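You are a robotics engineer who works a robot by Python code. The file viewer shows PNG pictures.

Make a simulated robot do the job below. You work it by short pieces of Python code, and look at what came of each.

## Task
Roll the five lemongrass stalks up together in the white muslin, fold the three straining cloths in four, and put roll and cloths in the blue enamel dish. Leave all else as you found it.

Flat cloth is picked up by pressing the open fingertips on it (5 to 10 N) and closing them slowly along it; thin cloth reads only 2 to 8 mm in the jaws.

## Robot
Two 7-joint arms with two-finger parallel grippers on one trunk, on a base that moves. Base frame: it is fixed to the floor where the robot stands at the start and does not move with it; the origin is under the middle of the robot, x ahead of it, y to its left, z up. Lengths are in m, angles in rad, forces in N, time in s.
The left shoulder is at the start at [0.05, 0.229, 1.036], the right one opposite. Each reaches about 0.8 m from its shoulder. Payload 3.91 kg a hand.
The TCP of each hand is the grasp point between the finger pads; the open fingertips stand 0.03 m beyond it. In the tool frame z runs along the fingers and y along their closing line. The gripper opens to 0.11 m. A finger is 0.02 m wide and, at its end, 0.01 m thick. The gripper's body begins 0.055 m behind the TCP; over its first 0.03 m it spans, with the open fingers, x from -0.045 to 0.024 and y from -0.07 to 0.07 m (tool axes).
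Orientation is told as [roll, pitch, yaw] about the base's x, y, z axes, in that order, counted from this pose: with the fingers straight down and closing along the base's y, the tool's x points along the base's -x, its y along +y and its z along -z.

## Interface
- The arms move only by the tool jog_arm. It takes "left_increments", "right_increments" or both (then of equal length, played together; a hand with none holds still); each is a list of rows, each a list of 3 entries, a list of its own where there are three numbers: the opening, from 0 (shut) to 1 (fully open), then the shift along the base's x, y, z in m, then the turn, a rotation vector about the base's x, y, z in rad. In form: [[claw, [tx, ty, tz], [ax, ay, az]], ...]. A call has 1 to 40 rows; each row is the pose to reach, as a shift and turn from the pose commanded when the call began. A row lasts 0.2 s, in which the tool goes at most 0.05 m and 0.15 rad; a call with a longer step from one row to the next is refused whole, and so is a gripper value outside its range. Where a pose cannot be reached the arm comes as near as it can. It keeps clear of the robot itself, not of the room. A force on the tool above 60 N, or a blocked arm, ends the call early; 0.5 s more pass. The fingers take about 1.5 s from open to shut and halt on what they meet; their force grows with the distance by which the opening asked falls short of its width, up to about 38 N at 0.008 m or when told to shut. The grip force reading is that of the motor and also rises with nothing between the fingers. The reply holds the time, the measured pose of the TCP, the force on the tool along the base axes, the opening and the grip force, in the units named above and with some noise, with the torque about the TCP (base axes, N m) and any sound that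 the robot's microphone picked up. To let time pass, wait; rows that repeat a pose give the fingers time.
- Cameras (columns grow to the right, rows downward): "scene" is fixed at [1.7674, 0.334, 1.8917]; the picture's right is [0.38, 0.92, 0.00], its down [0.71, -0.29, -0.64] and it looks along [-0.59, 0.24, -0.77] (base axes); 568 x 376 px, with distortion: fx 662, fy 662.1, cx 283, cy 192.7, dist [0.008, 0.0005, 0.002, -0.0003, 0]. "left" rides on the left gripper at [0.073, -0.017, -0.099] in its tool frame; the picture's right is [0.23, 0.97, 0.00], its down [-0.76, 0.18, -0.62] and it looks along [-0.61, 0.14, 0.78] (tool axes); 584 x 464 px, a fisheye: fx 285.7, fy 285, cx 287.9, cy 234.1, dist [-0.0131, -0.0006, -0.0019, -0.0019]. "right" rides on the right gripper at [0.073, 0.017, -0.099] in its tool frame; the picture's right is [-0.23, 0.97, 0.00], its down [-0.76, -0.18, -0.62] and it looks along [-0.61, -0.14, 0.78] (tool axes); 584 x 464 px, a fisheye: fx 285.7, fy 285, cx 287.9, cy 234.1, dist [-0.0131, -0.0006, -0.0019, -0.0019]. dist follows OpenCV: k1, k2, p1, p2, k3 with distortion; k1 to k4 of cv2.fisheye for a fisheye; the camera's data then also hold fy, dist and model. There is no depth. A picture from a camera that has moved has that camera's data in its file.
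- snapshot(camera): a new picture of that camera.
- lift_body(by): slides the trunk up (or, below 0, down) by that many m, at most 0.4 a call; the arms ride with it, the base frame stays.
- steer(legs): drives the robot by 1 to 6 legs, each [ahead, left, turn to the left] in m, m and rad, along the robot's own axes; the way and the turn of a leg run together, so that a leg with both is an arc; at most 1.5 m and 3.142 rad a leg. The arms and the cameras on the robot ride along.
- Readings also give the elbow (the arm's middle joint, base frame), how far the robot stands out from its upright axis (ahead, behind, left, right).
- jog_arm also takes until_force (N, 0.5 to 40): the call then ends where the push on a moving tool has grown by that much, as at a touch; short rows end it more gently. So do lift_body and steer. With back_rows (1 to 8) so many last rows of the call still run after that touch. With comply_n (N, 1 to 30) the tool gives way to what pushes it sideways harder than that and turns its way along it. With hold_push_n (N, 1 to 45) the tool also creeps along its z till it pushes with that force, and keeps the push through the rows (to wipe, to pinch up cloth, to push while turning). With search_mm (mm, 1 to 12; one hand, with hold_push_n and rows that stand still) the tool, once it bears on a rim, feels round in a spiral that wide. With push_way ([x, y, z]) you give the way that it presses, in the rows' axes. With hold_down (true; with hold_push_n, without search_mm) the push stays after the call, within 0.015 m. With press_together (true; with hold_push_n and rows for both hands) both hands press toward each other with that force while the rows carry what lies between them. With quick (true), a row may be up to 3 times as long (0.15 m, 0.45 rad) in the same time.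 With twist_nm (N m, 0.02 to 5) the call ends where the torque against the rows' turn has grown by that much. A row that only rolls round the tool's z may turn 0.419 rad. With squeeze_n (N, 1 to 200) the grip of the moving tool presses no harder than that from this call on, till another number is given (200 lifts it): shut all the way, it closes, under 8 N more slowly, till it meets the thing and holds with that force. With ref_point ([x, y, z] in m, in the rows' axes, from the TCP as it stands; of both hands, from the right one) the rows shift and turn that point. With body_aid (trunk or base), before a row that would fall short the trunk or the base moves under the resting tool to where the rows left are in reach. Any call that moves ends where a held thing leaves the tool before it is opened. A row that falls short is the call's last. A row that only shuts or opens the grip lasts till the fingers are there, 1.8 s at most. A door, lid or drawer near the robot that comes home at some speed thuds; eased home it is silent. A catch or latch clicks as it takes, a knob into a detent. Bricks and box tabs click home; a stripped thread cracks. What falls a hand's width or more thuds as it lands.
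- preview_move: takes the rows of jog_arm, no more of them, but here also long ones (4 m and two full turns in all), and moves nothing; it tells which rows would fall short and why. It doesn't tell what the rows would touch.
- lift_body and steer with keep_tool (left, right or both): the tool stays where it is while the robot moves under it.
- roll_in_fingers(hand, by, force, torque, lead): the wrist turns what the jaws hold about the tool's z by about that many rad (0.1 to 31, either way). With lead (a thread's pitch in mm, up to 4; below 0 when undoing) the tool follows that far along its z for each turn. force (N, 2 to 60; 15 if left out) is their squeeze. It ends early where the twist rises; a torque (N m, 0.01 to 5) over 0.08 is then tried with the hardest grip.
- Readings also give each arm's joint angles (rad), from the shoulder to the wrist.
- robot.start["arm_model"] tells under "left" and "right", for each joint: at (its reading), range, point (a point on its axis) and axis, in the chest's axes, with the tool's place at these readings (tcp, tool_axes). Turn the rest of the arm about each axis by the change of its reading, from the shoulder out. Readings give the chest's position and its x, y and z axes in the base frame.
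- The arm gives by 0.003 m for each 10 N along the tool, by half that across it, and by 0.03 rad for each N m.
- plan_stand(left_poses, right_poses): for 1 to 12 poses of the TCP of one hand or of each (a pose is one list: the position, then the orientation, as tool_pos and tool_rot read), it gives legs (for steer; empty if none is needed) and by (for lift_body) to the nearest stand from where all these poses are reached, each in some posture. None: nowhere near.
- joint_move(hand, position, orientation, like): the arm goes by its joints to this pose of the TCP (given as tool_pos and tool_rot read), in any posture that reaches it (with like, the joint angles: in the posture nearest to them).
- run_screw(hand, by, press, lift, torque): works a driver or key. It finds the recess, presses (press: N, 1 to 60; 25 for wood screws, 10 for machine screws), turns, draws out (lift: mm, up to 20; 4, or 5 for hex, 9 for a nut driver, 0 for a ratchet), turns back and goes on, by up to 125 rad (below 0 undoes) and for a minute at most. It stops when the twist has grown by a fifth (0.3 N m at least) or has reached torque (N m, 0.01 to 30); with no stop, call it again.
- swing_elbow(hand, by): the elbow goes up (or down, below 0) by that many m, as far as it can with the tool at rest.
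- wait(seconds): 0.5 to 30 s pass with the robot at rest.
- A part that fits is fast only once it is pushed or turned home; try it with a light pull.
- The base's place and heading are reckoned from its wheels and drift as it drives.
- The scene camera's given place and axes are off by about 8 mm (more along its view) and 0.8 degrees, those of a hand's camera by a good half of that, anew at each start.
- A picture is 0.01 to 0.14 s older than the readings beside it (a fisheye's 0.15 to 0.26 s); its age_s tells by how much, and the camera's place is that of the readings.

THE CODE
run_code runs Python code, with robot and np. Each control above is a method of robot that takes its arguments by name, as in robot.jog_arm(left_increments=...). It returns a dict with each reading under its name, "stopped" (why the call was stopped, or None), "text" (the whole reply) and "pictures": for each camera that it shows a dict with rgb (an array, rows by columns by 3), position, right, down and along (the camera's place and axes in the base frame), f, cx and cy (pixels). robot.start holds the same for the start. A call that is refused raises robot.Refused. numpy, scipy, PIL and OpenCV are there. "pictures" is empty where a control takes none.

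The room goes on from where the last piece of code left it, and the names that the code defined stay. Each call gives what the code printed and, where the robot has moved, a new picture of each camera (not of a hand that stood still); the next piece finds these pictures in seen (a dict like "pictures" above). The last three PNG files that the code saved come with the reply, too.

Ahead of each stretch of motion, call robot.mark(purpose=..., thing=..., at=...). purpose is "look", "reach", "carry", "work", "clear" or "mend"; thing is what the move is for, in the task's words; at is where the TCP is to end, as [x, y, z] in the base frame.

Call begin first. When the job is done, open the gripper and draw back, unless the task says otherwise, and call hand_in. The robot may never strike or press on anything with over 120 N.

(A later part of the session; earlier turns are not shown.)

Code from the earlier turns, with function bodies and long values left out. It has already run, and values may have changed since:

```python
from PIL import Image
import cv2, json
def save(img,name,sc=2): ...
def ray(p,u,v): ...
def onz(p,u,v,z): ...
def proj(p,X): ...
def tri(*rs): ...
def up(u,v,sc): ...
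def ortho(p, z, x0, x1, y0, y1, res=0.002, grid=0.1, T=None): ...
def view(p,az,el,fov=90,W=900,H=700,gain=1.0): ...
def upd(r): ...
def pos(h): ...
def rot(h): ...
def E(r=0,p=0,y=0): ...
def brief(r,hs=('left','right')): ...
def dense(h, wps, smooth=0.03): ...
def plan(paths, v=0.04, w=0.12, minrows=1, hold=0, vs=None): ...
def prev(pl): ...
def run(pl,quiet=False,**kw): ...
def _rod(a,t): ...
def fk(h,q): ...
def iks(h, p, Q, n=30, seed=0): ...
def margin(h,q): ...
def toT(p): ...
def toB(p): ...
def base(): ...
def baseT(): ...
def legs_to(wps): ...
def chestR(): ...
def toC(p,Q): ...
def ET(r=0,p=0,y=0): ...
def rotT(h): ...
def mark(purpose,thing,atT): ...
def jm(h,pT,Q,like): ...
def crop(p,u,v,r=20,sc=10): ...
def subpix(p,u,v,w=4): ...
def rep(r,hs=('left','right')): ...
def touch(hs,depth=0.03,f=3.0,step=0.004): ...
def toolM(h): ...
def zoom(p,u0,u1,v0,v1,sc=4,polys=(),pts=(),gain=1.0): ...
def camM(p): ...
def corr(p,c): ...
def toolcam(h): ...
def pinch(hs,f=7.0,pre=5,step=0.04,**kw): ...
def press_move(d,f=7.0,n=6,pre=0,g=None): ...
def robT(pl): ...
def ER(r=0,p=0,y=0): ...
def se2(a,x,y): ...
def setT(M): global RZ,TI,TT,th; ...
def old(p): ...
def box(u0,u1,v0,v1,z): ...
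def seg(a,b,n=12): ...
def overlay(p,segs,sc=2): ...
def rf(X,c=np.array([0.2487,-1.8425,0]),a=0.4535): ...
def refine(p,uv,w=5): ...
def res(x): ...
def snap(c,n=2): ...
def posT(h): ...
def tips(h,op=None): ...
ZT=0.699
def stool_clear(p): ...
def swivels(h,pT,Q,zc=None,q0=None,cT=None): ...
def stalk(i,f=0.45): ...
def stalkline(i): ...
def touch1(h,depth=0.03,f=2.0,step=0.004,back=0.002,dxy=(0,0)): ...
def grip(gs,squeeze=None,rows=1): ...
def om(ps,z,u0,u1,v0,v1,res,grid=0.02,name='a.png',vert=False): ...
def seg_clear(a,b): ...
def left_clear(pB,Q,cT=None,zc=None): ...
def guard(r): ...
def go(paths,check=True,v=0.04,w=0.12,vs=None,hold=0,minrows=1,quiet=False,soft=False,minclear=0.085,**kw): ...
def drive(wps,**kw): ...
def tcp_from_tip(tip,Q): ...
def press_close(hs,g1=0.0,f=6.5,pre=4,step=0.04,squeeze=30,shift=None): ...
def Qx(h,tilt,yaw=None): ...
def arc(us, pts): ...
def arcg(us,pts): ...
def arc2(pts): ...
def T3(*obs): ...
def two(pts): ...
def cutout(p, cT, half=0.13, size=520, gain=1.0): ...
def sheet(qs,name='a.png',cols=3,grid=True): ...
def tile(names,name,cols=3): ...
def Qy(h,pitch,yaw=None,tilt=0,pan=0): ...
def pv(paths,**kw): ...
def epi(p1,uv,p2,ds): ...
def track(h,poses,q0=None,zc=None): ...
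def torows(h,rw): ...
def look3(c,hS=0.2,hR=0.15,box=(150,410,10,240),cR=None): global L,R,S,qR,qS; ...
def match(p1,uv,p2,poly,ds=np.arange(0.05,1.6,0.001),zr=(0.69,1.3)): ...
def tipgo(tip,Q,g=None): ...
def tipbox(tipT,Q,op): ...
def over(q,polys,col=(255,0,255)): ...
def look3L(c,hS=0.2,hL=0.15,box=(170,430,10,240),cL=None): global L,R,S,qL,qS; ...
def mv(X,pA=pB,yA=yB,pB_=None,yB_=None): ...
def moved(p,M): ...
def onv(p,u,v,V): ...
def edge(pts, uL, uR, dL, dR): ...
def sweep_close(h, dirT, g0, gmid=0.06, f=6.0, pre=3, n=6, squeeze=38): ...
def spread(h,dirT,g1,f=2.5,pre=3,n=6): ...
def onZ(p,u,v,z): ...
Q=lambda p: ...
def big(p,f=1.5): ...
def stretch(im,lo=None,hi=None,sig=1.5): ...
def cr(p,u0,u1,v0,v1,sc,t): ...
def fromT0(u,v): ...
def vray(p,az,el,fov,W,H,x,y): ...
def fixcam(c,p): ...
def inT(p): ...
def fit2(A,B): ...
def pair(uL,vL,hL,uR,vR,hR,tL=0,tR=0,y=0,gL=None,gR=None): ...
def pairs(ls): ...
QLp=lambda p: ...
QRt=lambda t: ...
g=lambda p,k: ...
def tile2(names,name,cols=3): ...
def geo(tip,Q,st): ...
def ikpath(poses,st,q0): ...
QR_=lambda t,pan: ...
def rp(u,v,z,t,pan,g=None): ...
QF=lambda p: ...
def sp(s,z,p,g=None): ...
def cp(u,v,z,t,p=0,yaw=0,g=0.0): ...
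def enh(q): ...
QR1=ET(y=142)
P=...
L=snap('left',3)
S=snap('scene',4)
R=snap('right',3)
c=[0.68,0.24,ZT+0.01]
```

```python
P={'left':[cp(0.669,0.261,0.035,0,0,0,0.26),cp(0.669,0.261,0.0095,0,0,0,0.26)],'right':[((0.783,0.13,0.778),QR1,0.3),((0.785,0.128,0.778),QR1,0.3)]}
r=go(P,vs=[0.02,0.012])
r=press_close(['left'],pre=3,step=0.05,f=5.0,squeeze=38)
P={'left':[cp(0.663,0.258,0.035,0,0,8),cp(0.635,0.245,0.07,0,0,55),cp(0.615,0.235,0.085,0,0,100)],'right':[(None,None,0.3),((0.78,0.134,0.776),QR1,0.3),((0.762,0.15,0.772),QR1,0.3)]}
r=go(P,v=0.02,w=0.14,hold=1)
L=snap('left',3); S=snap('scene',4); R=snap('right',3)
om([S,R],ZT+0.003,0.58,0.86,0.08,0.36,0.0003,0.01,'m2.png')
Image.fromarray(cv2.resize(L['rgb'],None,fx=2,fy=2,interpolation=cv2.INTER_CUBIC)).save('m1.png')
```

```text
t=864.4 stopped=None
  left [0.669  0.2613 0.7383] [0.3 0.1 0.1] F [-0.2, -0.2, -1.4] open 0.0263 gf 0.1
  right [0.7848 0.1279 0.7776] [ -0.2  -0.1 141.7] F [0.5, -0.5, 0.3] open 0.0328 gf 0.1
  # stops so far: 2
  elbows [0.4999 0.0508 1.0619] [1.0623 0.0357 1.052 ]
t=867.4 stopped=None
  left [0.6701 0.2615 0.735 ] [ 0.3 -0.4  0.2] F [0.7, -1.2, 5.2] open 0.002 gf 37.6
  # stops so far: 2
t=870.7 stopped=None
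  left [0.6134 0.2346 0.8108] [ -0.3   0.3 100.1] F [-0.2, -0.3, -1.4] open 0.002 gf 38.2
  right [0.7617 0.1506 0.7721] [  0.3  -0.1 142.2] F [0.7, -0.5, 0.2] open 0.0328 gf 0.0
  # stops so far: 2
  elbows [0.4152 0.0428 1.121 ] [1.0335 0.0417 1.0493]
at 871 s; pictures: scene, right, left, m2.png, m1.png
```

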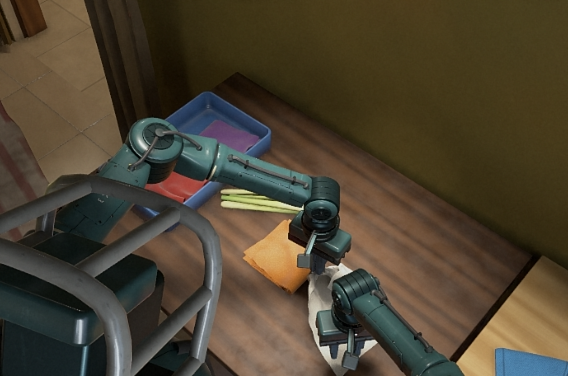

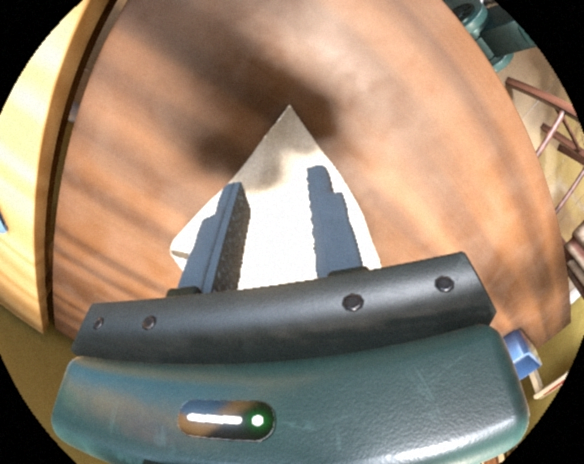

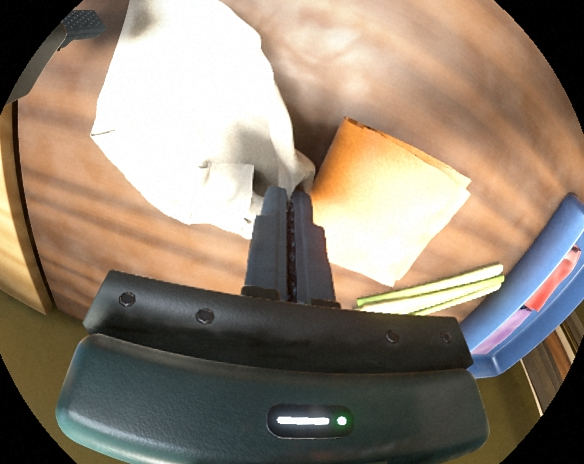

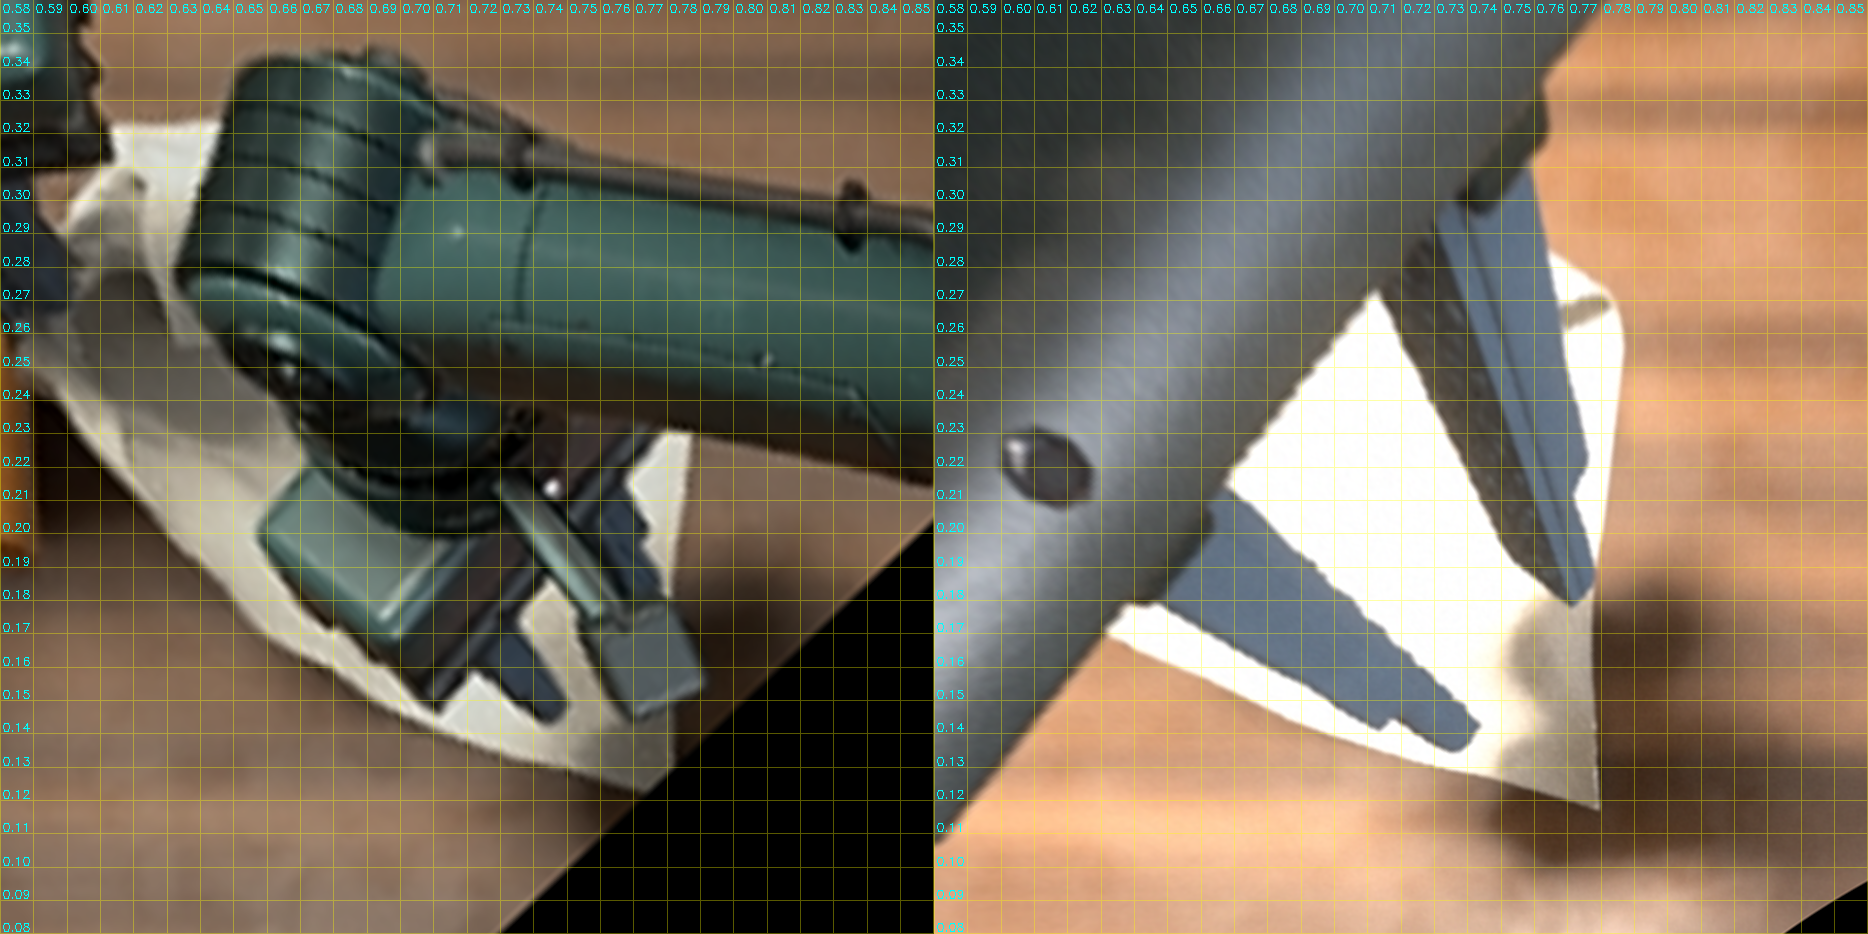

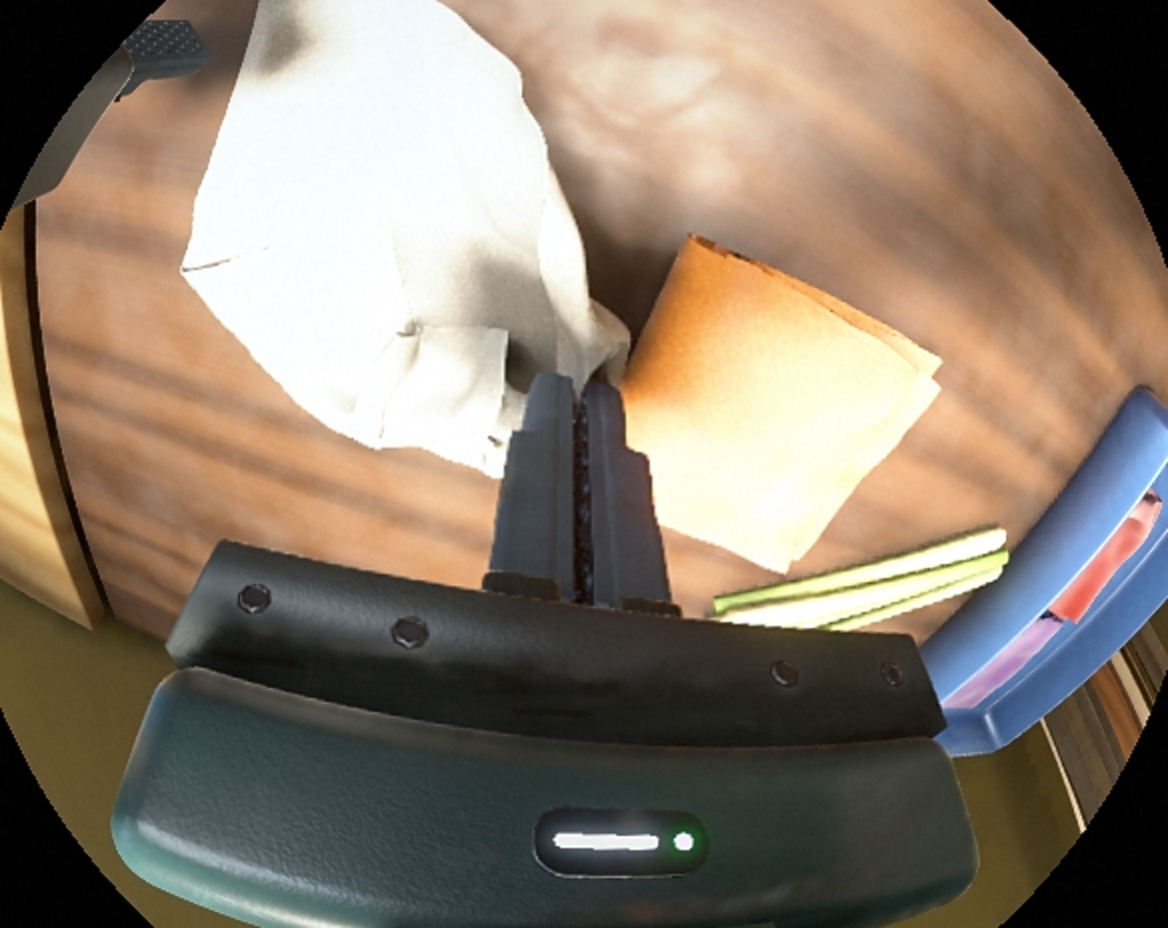

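```python
QR2=ET(y=166)
r=go({'right':[((0.762,0.149,0.75),QR2,0.3),((0.762,0.149,0.7335),QR2,0.3)]},vs=[0.02,0.012])
r=press_close(['right'],pre=3,step=0.05,squeeze=38)
assert r['right_opening']>0.001
mark('mend','the white muslin: spread it by two corners',(0.745,0.34,1.0))
def rq(u,v,z,t,yaw=180,g=0.0): return tipgo([u,v,ZT+z],Qy('right',0,yaw,tilt=t),g)
P={'left':[cp(0.622,0.245,0.13,2,0,130),cp(0.633,0.29,0.22,8,0,165),cp(0.637,0.335,0.295,15,0,180)],
   'right':[rq(0.79,0.175,0.08,2,170),rq(0.835,0.27,0.20,8,177),rq(0.853,0.335,0.295,15,180)]}
pv(P,v=0.03)
r=go(P,v=0.03,hold=2)
L=snap('left',3); S=snap('scene',4); R=snap('right',3)
Image.fromarray(np.hstack([cv2.resize(L['rgb'],None,fx=1.6,fy=1.6),cv2.resize(R['rgb'],None,fx=1.6,fy=1.6)])).save('m1.png')
Image.fromarray(zoom(S,300,540,130,350,4)).save('m2.png')
```

```text
t=872.3 stopped=None
  right [0.7616 0.149  0.7331] [ -0.1   0.2 165.7] F [0.5, -0.4, 0.0] open 0.0328 gf 0.2
  # stops so far: 2
  elbows [0.4152 0.0428 1.121 ] [1.0232 0.0378 1.0319]
t=875.5 stopped=None
  right [0.7616 0.1488 0.7308] [ -0.4  -0.1 165.7] F [1.8, -0.5, 6.9] open 0.002 gf 38.0
  # stops so far: 2
15 rows; clear 0.2426645894097952 | every row is in reach
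t=879.0 stopped=None
  left [0.6378 0.3278 1.0233] [ -15.1    0.2 -179.9] F [0.1, -0.4, -1.3] open 0.002 gf 37.8
  right [0.8535 0.327  1.0207] [ -14.9    0.2 -179.8] F [0.6, -0.9, 0.2] open 0.002 gf 38.1
  # stops so far: 2
  elbows [0.4494 0.0442 1.2219] [1.0543 0.05   1.1781]
at 880 s; pictures: scene, right, left, m1.png, m2.png
```

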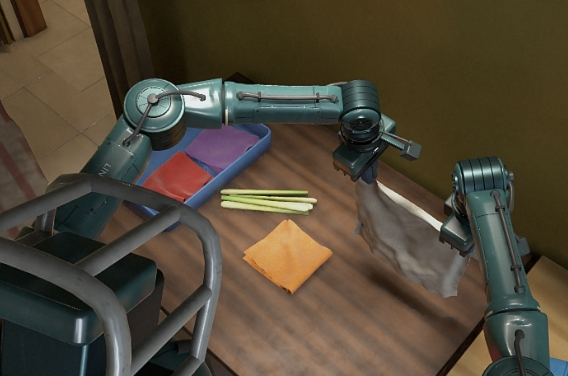

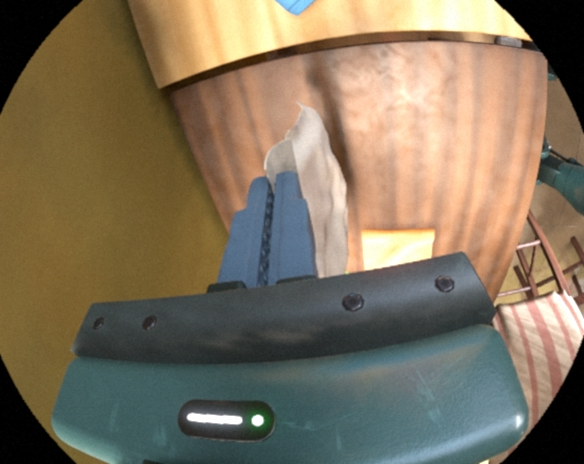

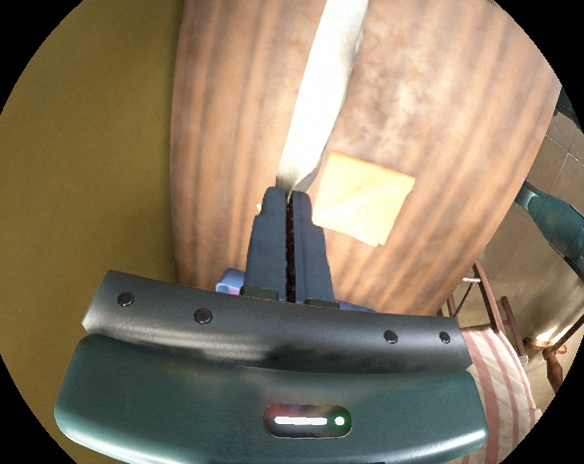

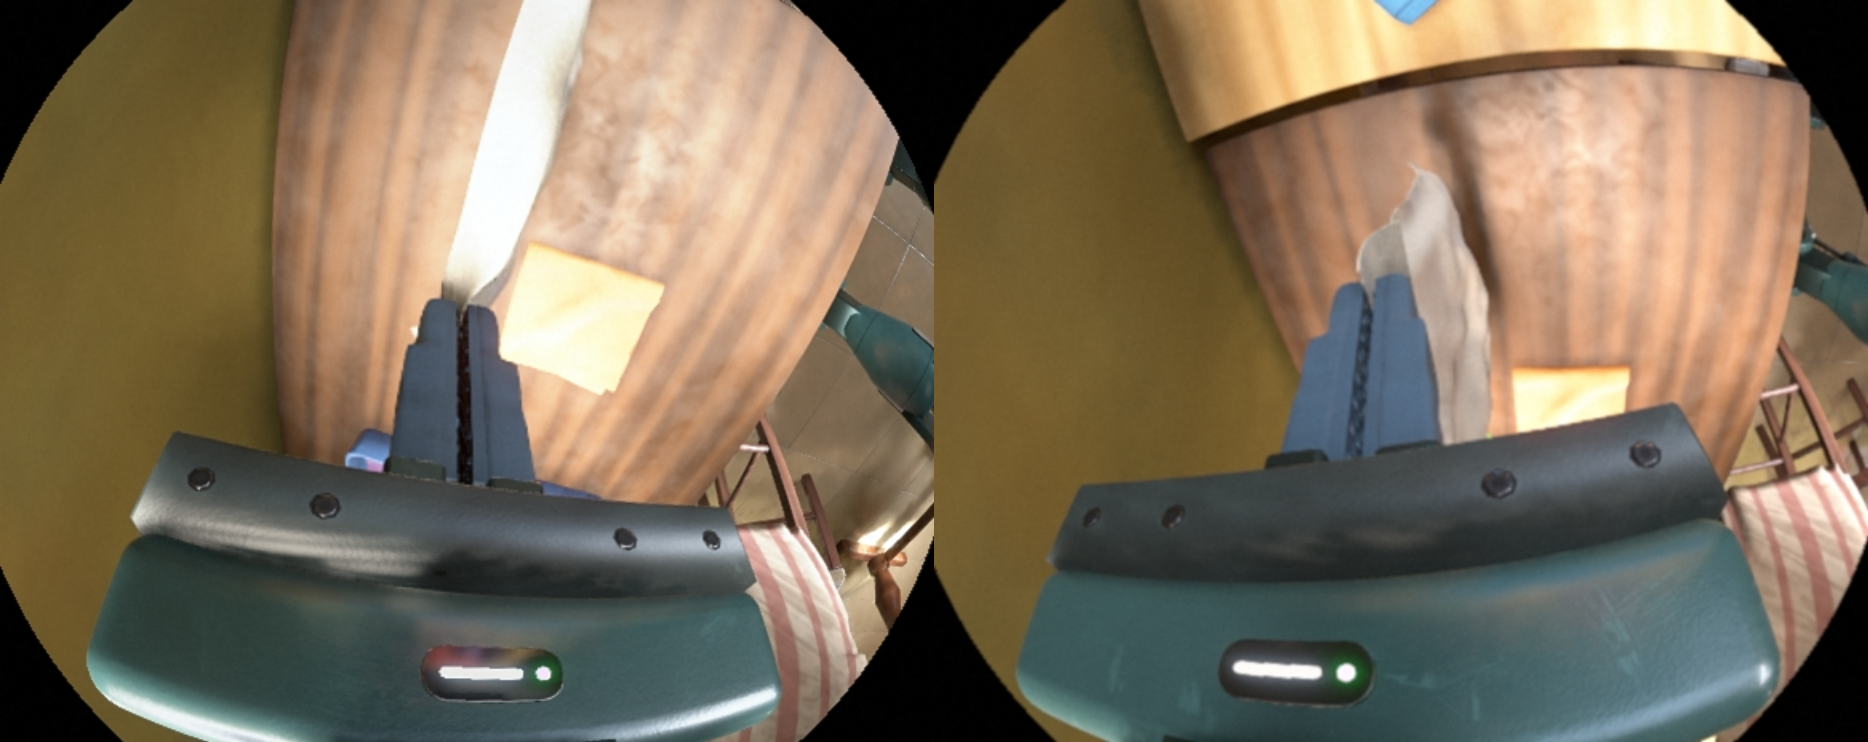

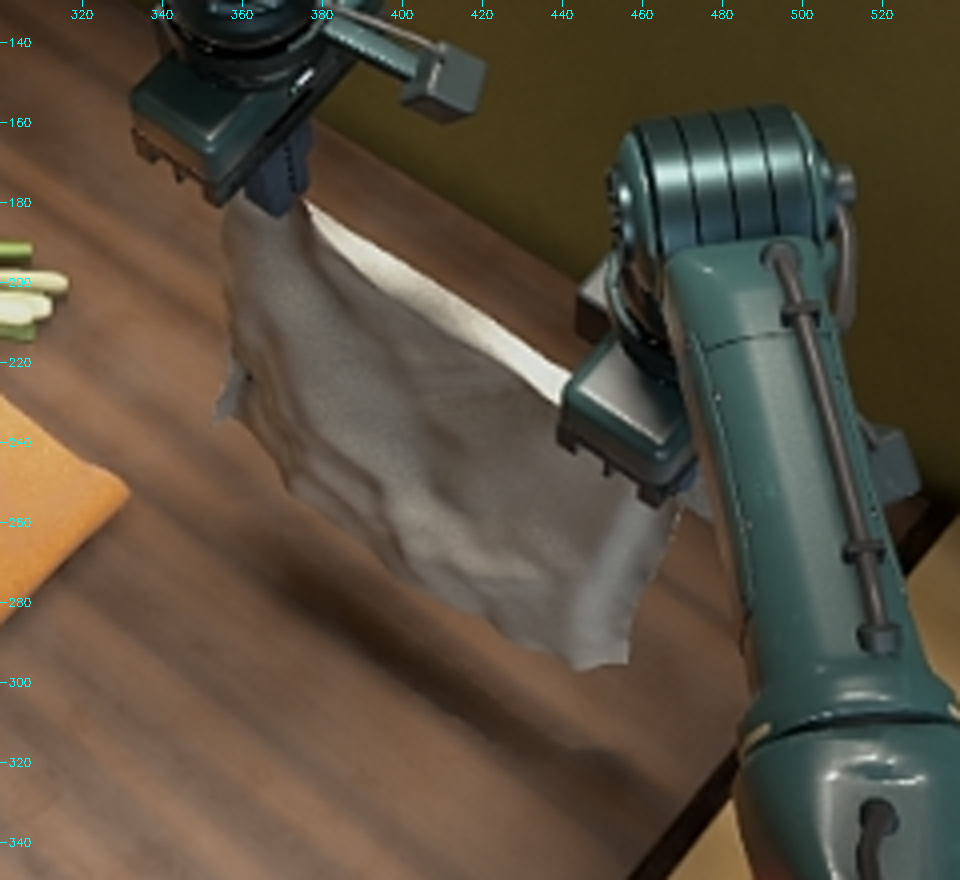

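```python
mark('mend','the white muslin: lay it flat',(0.745,0.283,0.745))
pts=[(0.12,0.285,5),(0.02,0.268,0),(0.025,0.245,0),(0.075,0.205,0),(0.17,0.122,0),(0.255,0.05,2),(0.283,0.02,4)]
P={'left':[cp(0.634,v,z,t,0,180) for v,z,t in pts],'right':[rq(0.855,v,z,t) for v,z,t in pts]}
vs=[0.035,0.025,0.015,0.025,0.028,0.025,0.014]
pv(P,vs=vs)
r=go(P,vs=vs,hold=1)
L=snap('left',3); S=snap('scene',4); R=snap('right',3)
om([L,R],ZT+0.002,0.58,0.92,0.0,0.34,0.0004,0.02,'m2.png')
```

```text
27 rows; clear 0.16885158245848522 | every row is in reach
t=886.4 stopped=None
  left [0.6335 0.2808 0.7485] [ -3.7  -0.3 179.9] F [0.6, 0.1, -1.3] open 0.002 gf 37.5
  right [0.8549 0.2813 0.7485] [  -3.7    0.1 -179.9] F [0.2, -1.2, 0.2] open 0.002 gf 38.3
  # stops so far: 2
  elbows [0.4849 0.0557 1.0889] [1.0263 0.042  1.044 ]
at 886 s; pictures: scene, right, left, m2.png
```

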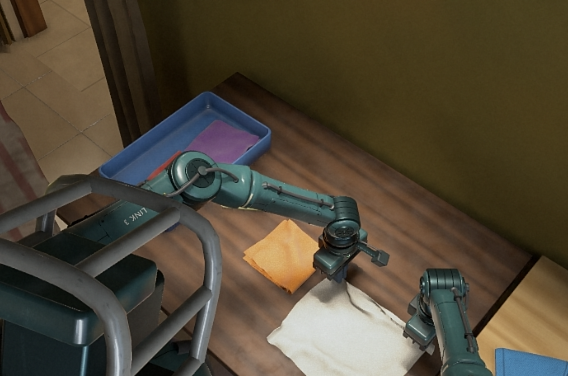

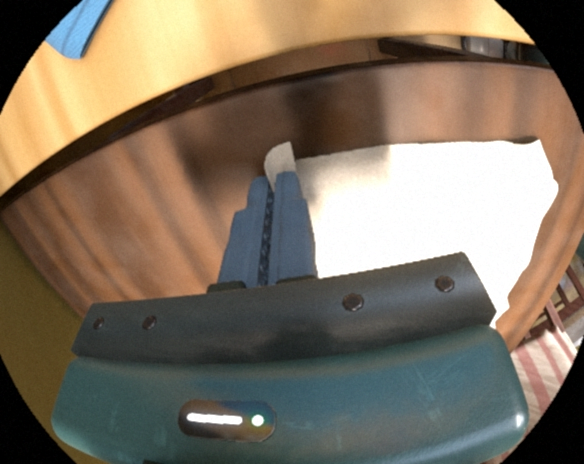

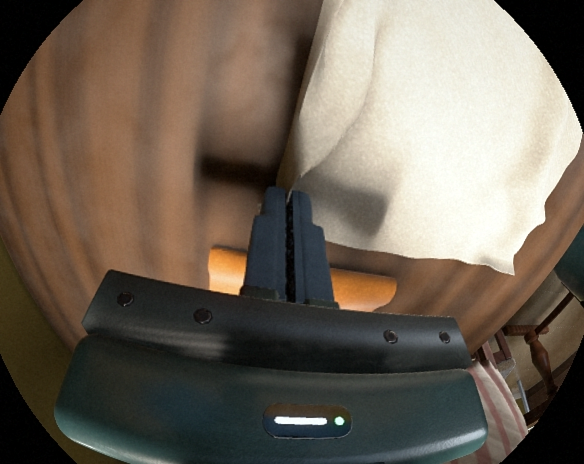

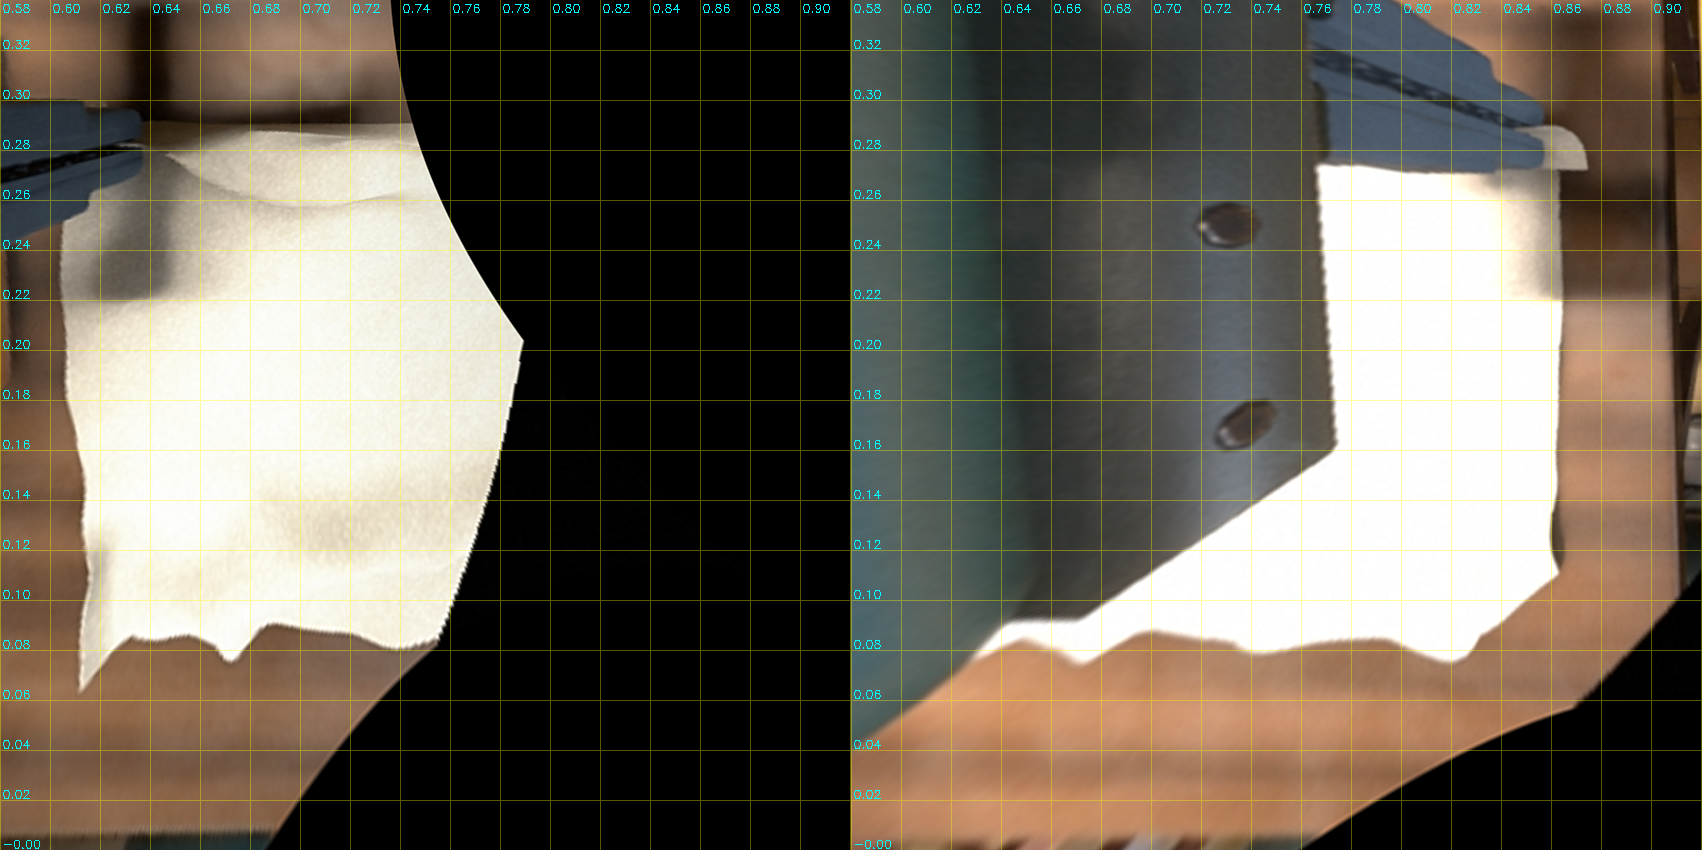

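```python
Shang=seen['scene'] if False else None
S=snap('scene',12); L=snap('left',8); R=snap('right',8)
Image.fromarray(zoom(S,255,440,265,376,8,gain=0.7)).save('m1.png')
c=[0.70,0.10,ZT+0.005]
sheet([cutout(L,c,0.12,900,0.45),cutout(R,[0.78,0.10,ZT+0.005],0.12,900,0.3)],'m2.png',2)
```

```text
at 886 s; pictures: m1.png, m2.png
```

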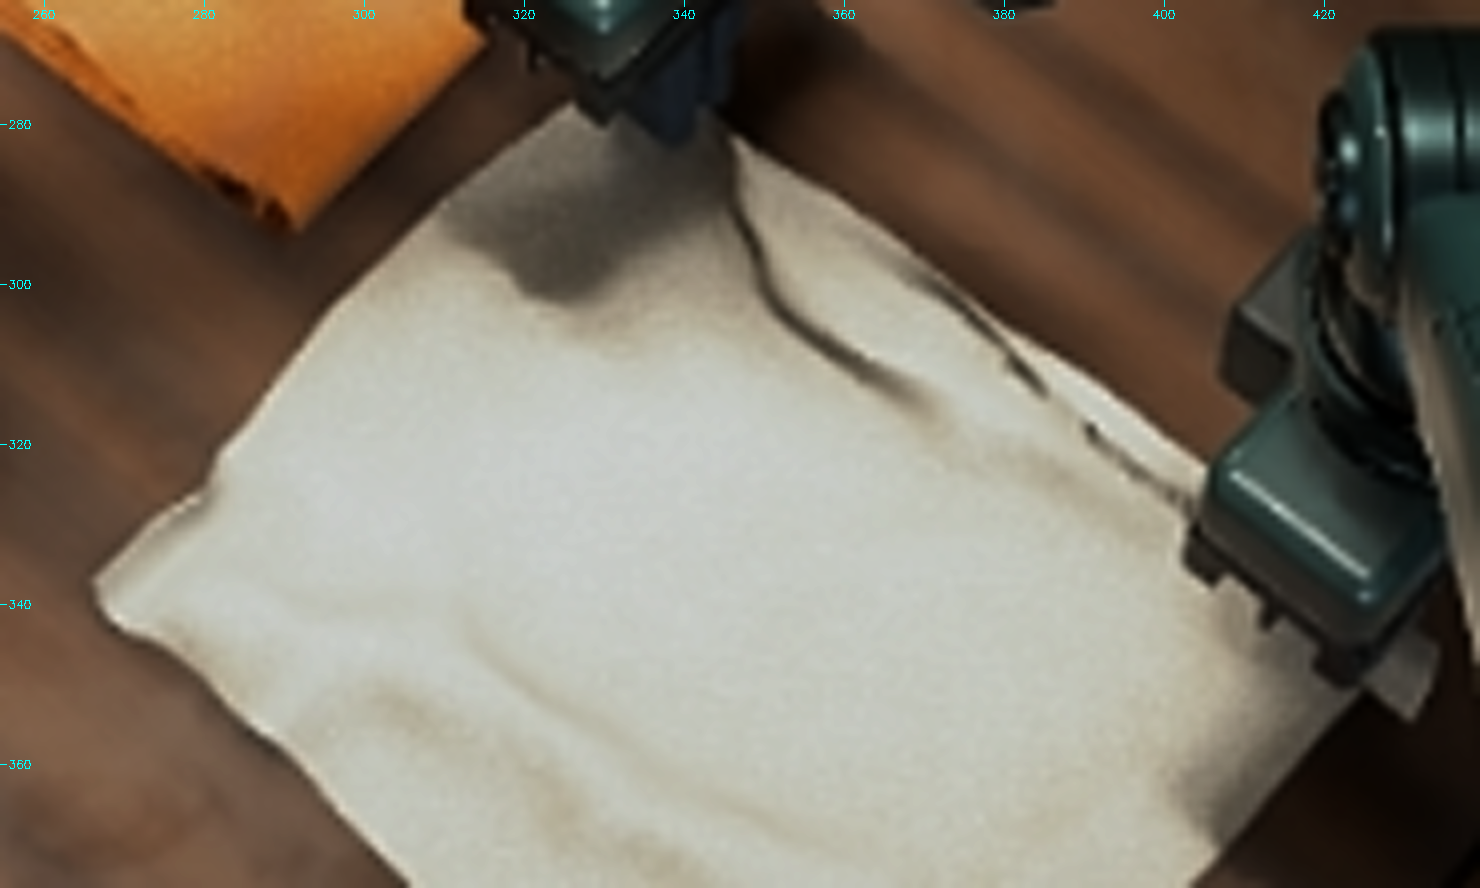

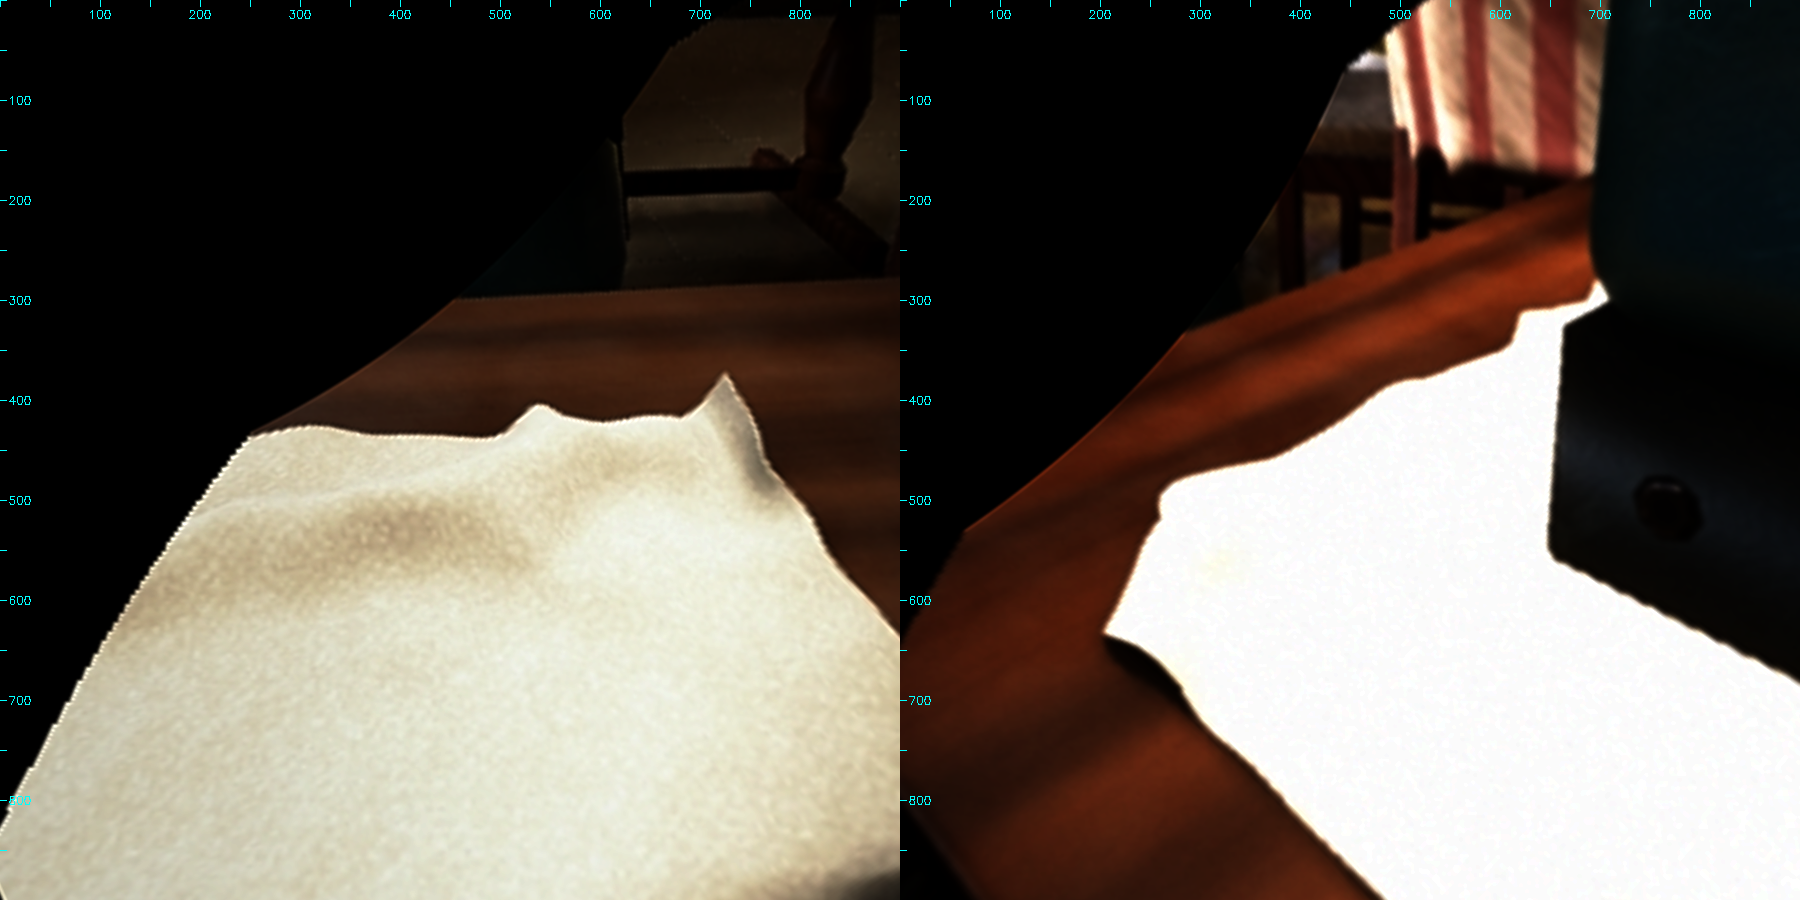

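```python
P={'left':[cp(0.634,0.288,0.014,5,0,180)],'right':[rq(0.855,0.288,0.013,5)]}
r=go(P,v=0.01,quiet=True)
pts=[(0.291,0.014,5,0.17),(0.305,0.014,8,0.17),(0.325,0.015,12,0.17),(0.33,0.04,12,0.2)]
P={'left':[cp(0.634,v,z,t,0,180,g) for v,z,t,g in pts]+[cp(0.62,0.24,0.11,6,0,150,0.3)],'right':[rq(0.855,v,z,t,180,g) for v,z,t,g in pts]+[rq(0.87,0.20,0.13,0,180,0.3)]}
vs=[0.002,0.009,0.01,0.015,0.03]
pv(P,vs=vs)
r=go(P,vs=vs,hold=1)
L=snap('left',3); S=snap('scene',6); R=snap('right',3)
om([L,S,R],ZT+0.002,0.58,0.92,0.02,0.36,0.00055,0.02,'m2.png')
Image.fromarray(zoom(S,255,470,245,376,7,gain=0.7)).save('m1.png')
```

```text
13 rows; clear 0.23228083185166434 | every row is in reach
t=890.2 stopped=None
  left [0.62   0.2365 0.8394] [ -5.   -2.8 150.2] F [-0.2, 0.0, -1.5] open 0.0319 gf 0.1
  right [0.87   0.2003 0.8587] [ -0.4   0.2 179.7] F [0.6, -0.8, 0.0] open 0.0314 gf 0.0
  # stops so far: 2
  elbows [0.4227 0.0449 1.1748] [1.1161 0.0277 1.1071]
at 890 s; pictures: scene, right, left, m2.png, m1.png
```

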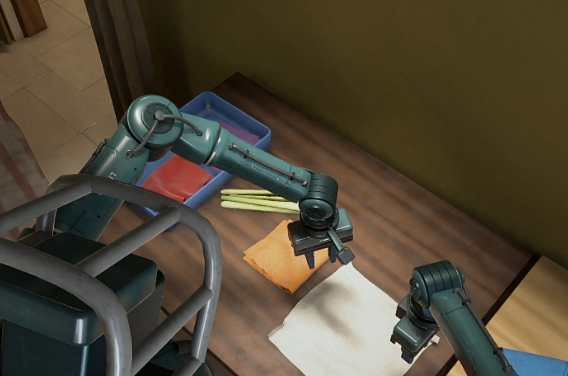

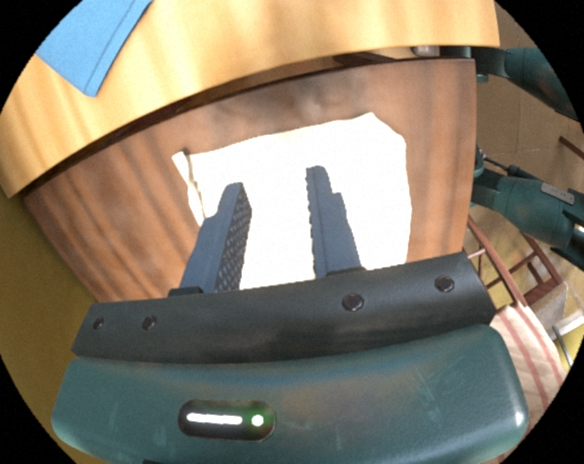

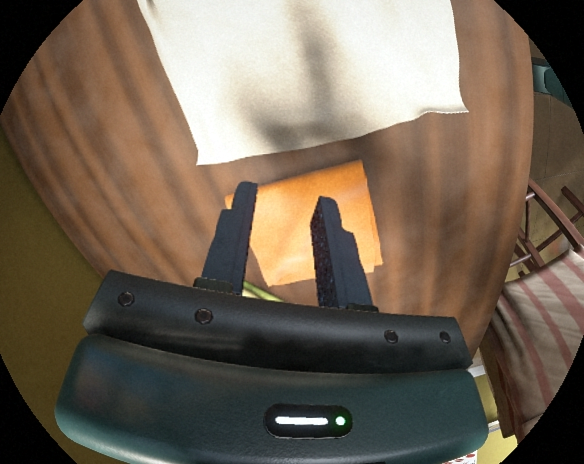

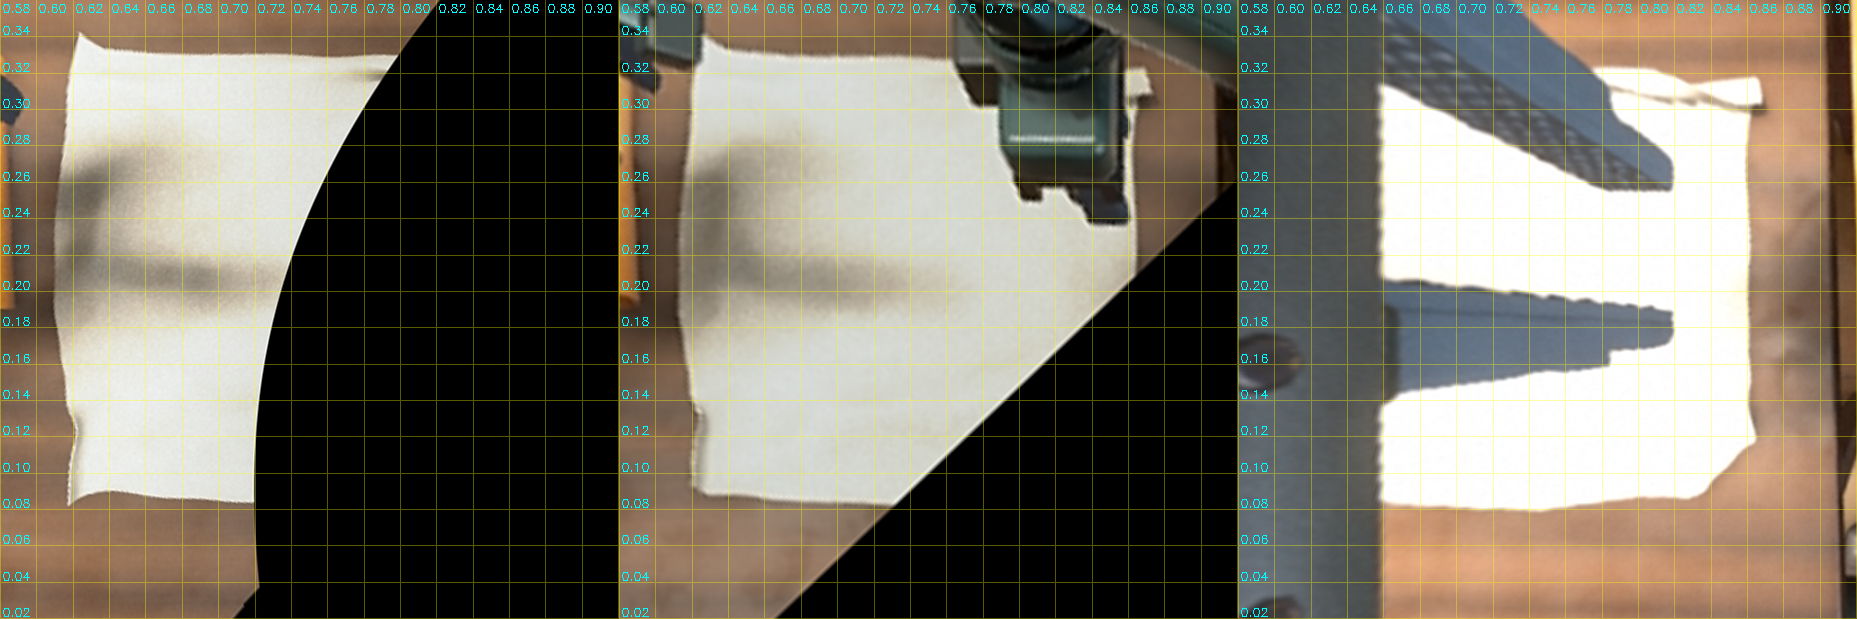

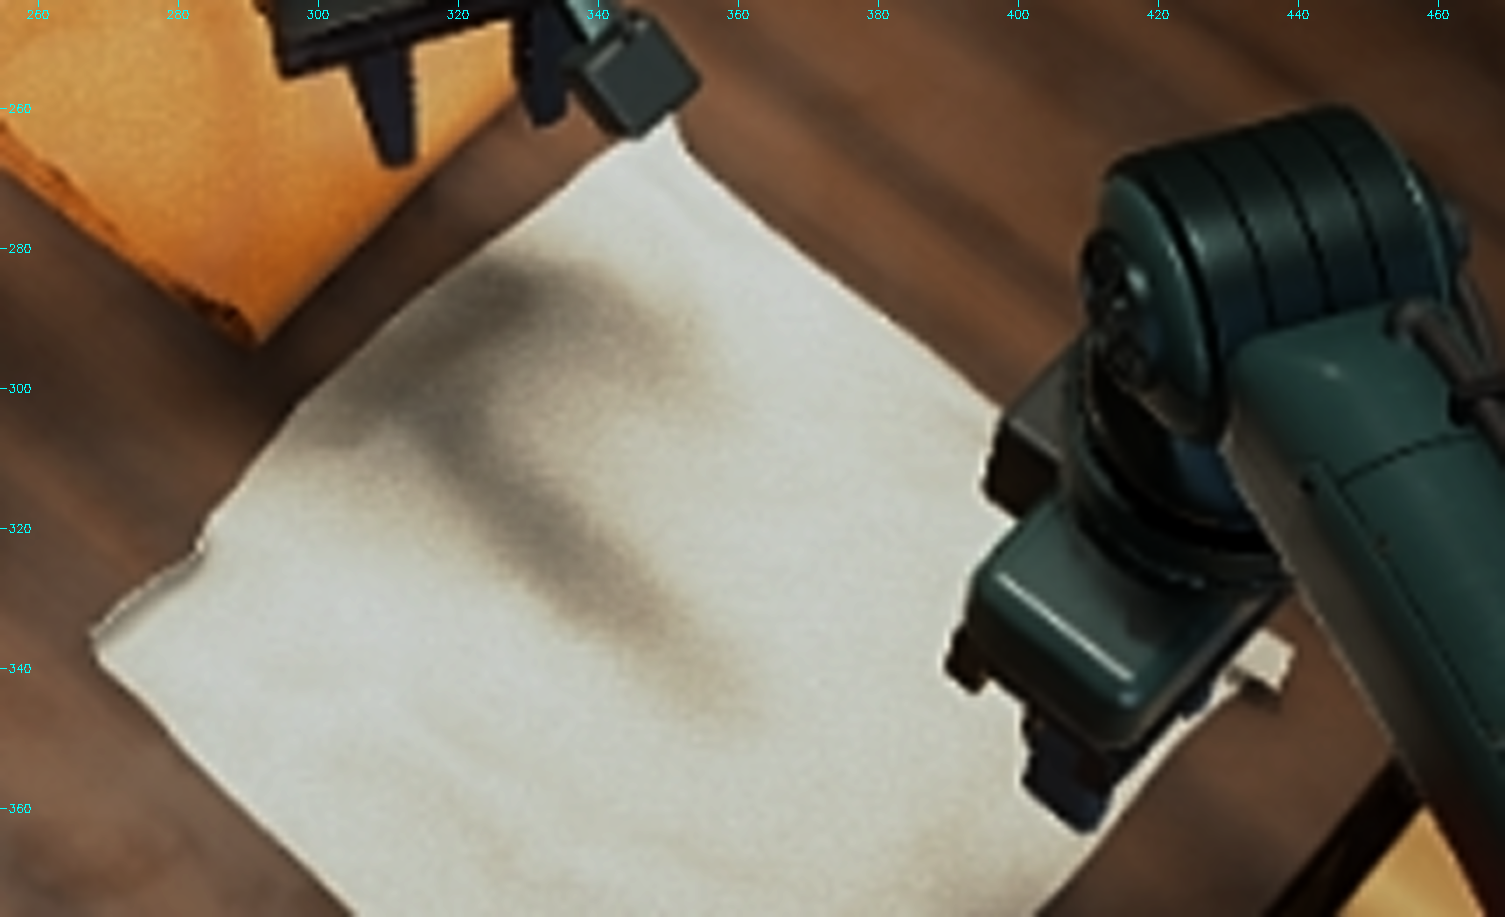

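```python
mark('reach','lemongrass stalk',(0.38,0.33,0.75))
def Qs(ang,al=10,ac=3): return Qy('left',-al,0,tilt=0,pan=ang) if ac==0 else ET()*E(y=ang)*E(ac,0,0)*E(0,-al,0)
P={'left':[cp(0.52,0.26,0.175,4,0,95,0.3),tipgo([0.385,0.325,ZT+0.175],Qs(38),0.25)],'right':[rq(0.92,0.15,0.19,0,180,0.3),rq(0.97,0.10,0.225,0,180,0.3)]}
pv(P,w=0.14)
r=go(P,w=0.14)
r=upd(robot.lift_body(by=-0.095)); guard(r); rep(r)
L=snap('left',4); S=snap('scene',6)
om([L,S],ZT+0.008,0.26,0.50,0.22,0.44,0.0003,0.01,'m2.png')
Image.fromarray(zoom(L,170,430,10,300,4,gain=0.8)).save('m1.png')
```

```text
16 rows; clear 0.1544947689476462 | every row is in reach
t=893.8 stopped=None
  left [0.3814 0.3207 0.9025] [ 3.1 -9.8 37.4] F [0.0, -0.4, -1.0] open 0.0291 gf 0.0
  right [0.9705 0.1002 0.9539] [   0.1   -0.3 -179.9] F [0.6, -0.4, 0.4] open 0.0314 gf 0.1
  # stops so far: 2
  elbows [ 0.3348 -0.0002  1.1509] [ 1.2291 -0.065   1.1509]
t=895.7 stopped=None
  left [0.3817 0.3208 0.8086] [  3.  -10.   37.4] F [0.1, -0.1, -1.4] open 0.0291 gf 0.1
  right [0.9702 0.1    0.8595] [   0.    -0.4 -179.9] F [0.4, -0.5, 0.1] open 0.0314 gf 0.1
  # stops so far: 2
at 896 s; pictures: scene, right, left, m2.png, m1.png
```

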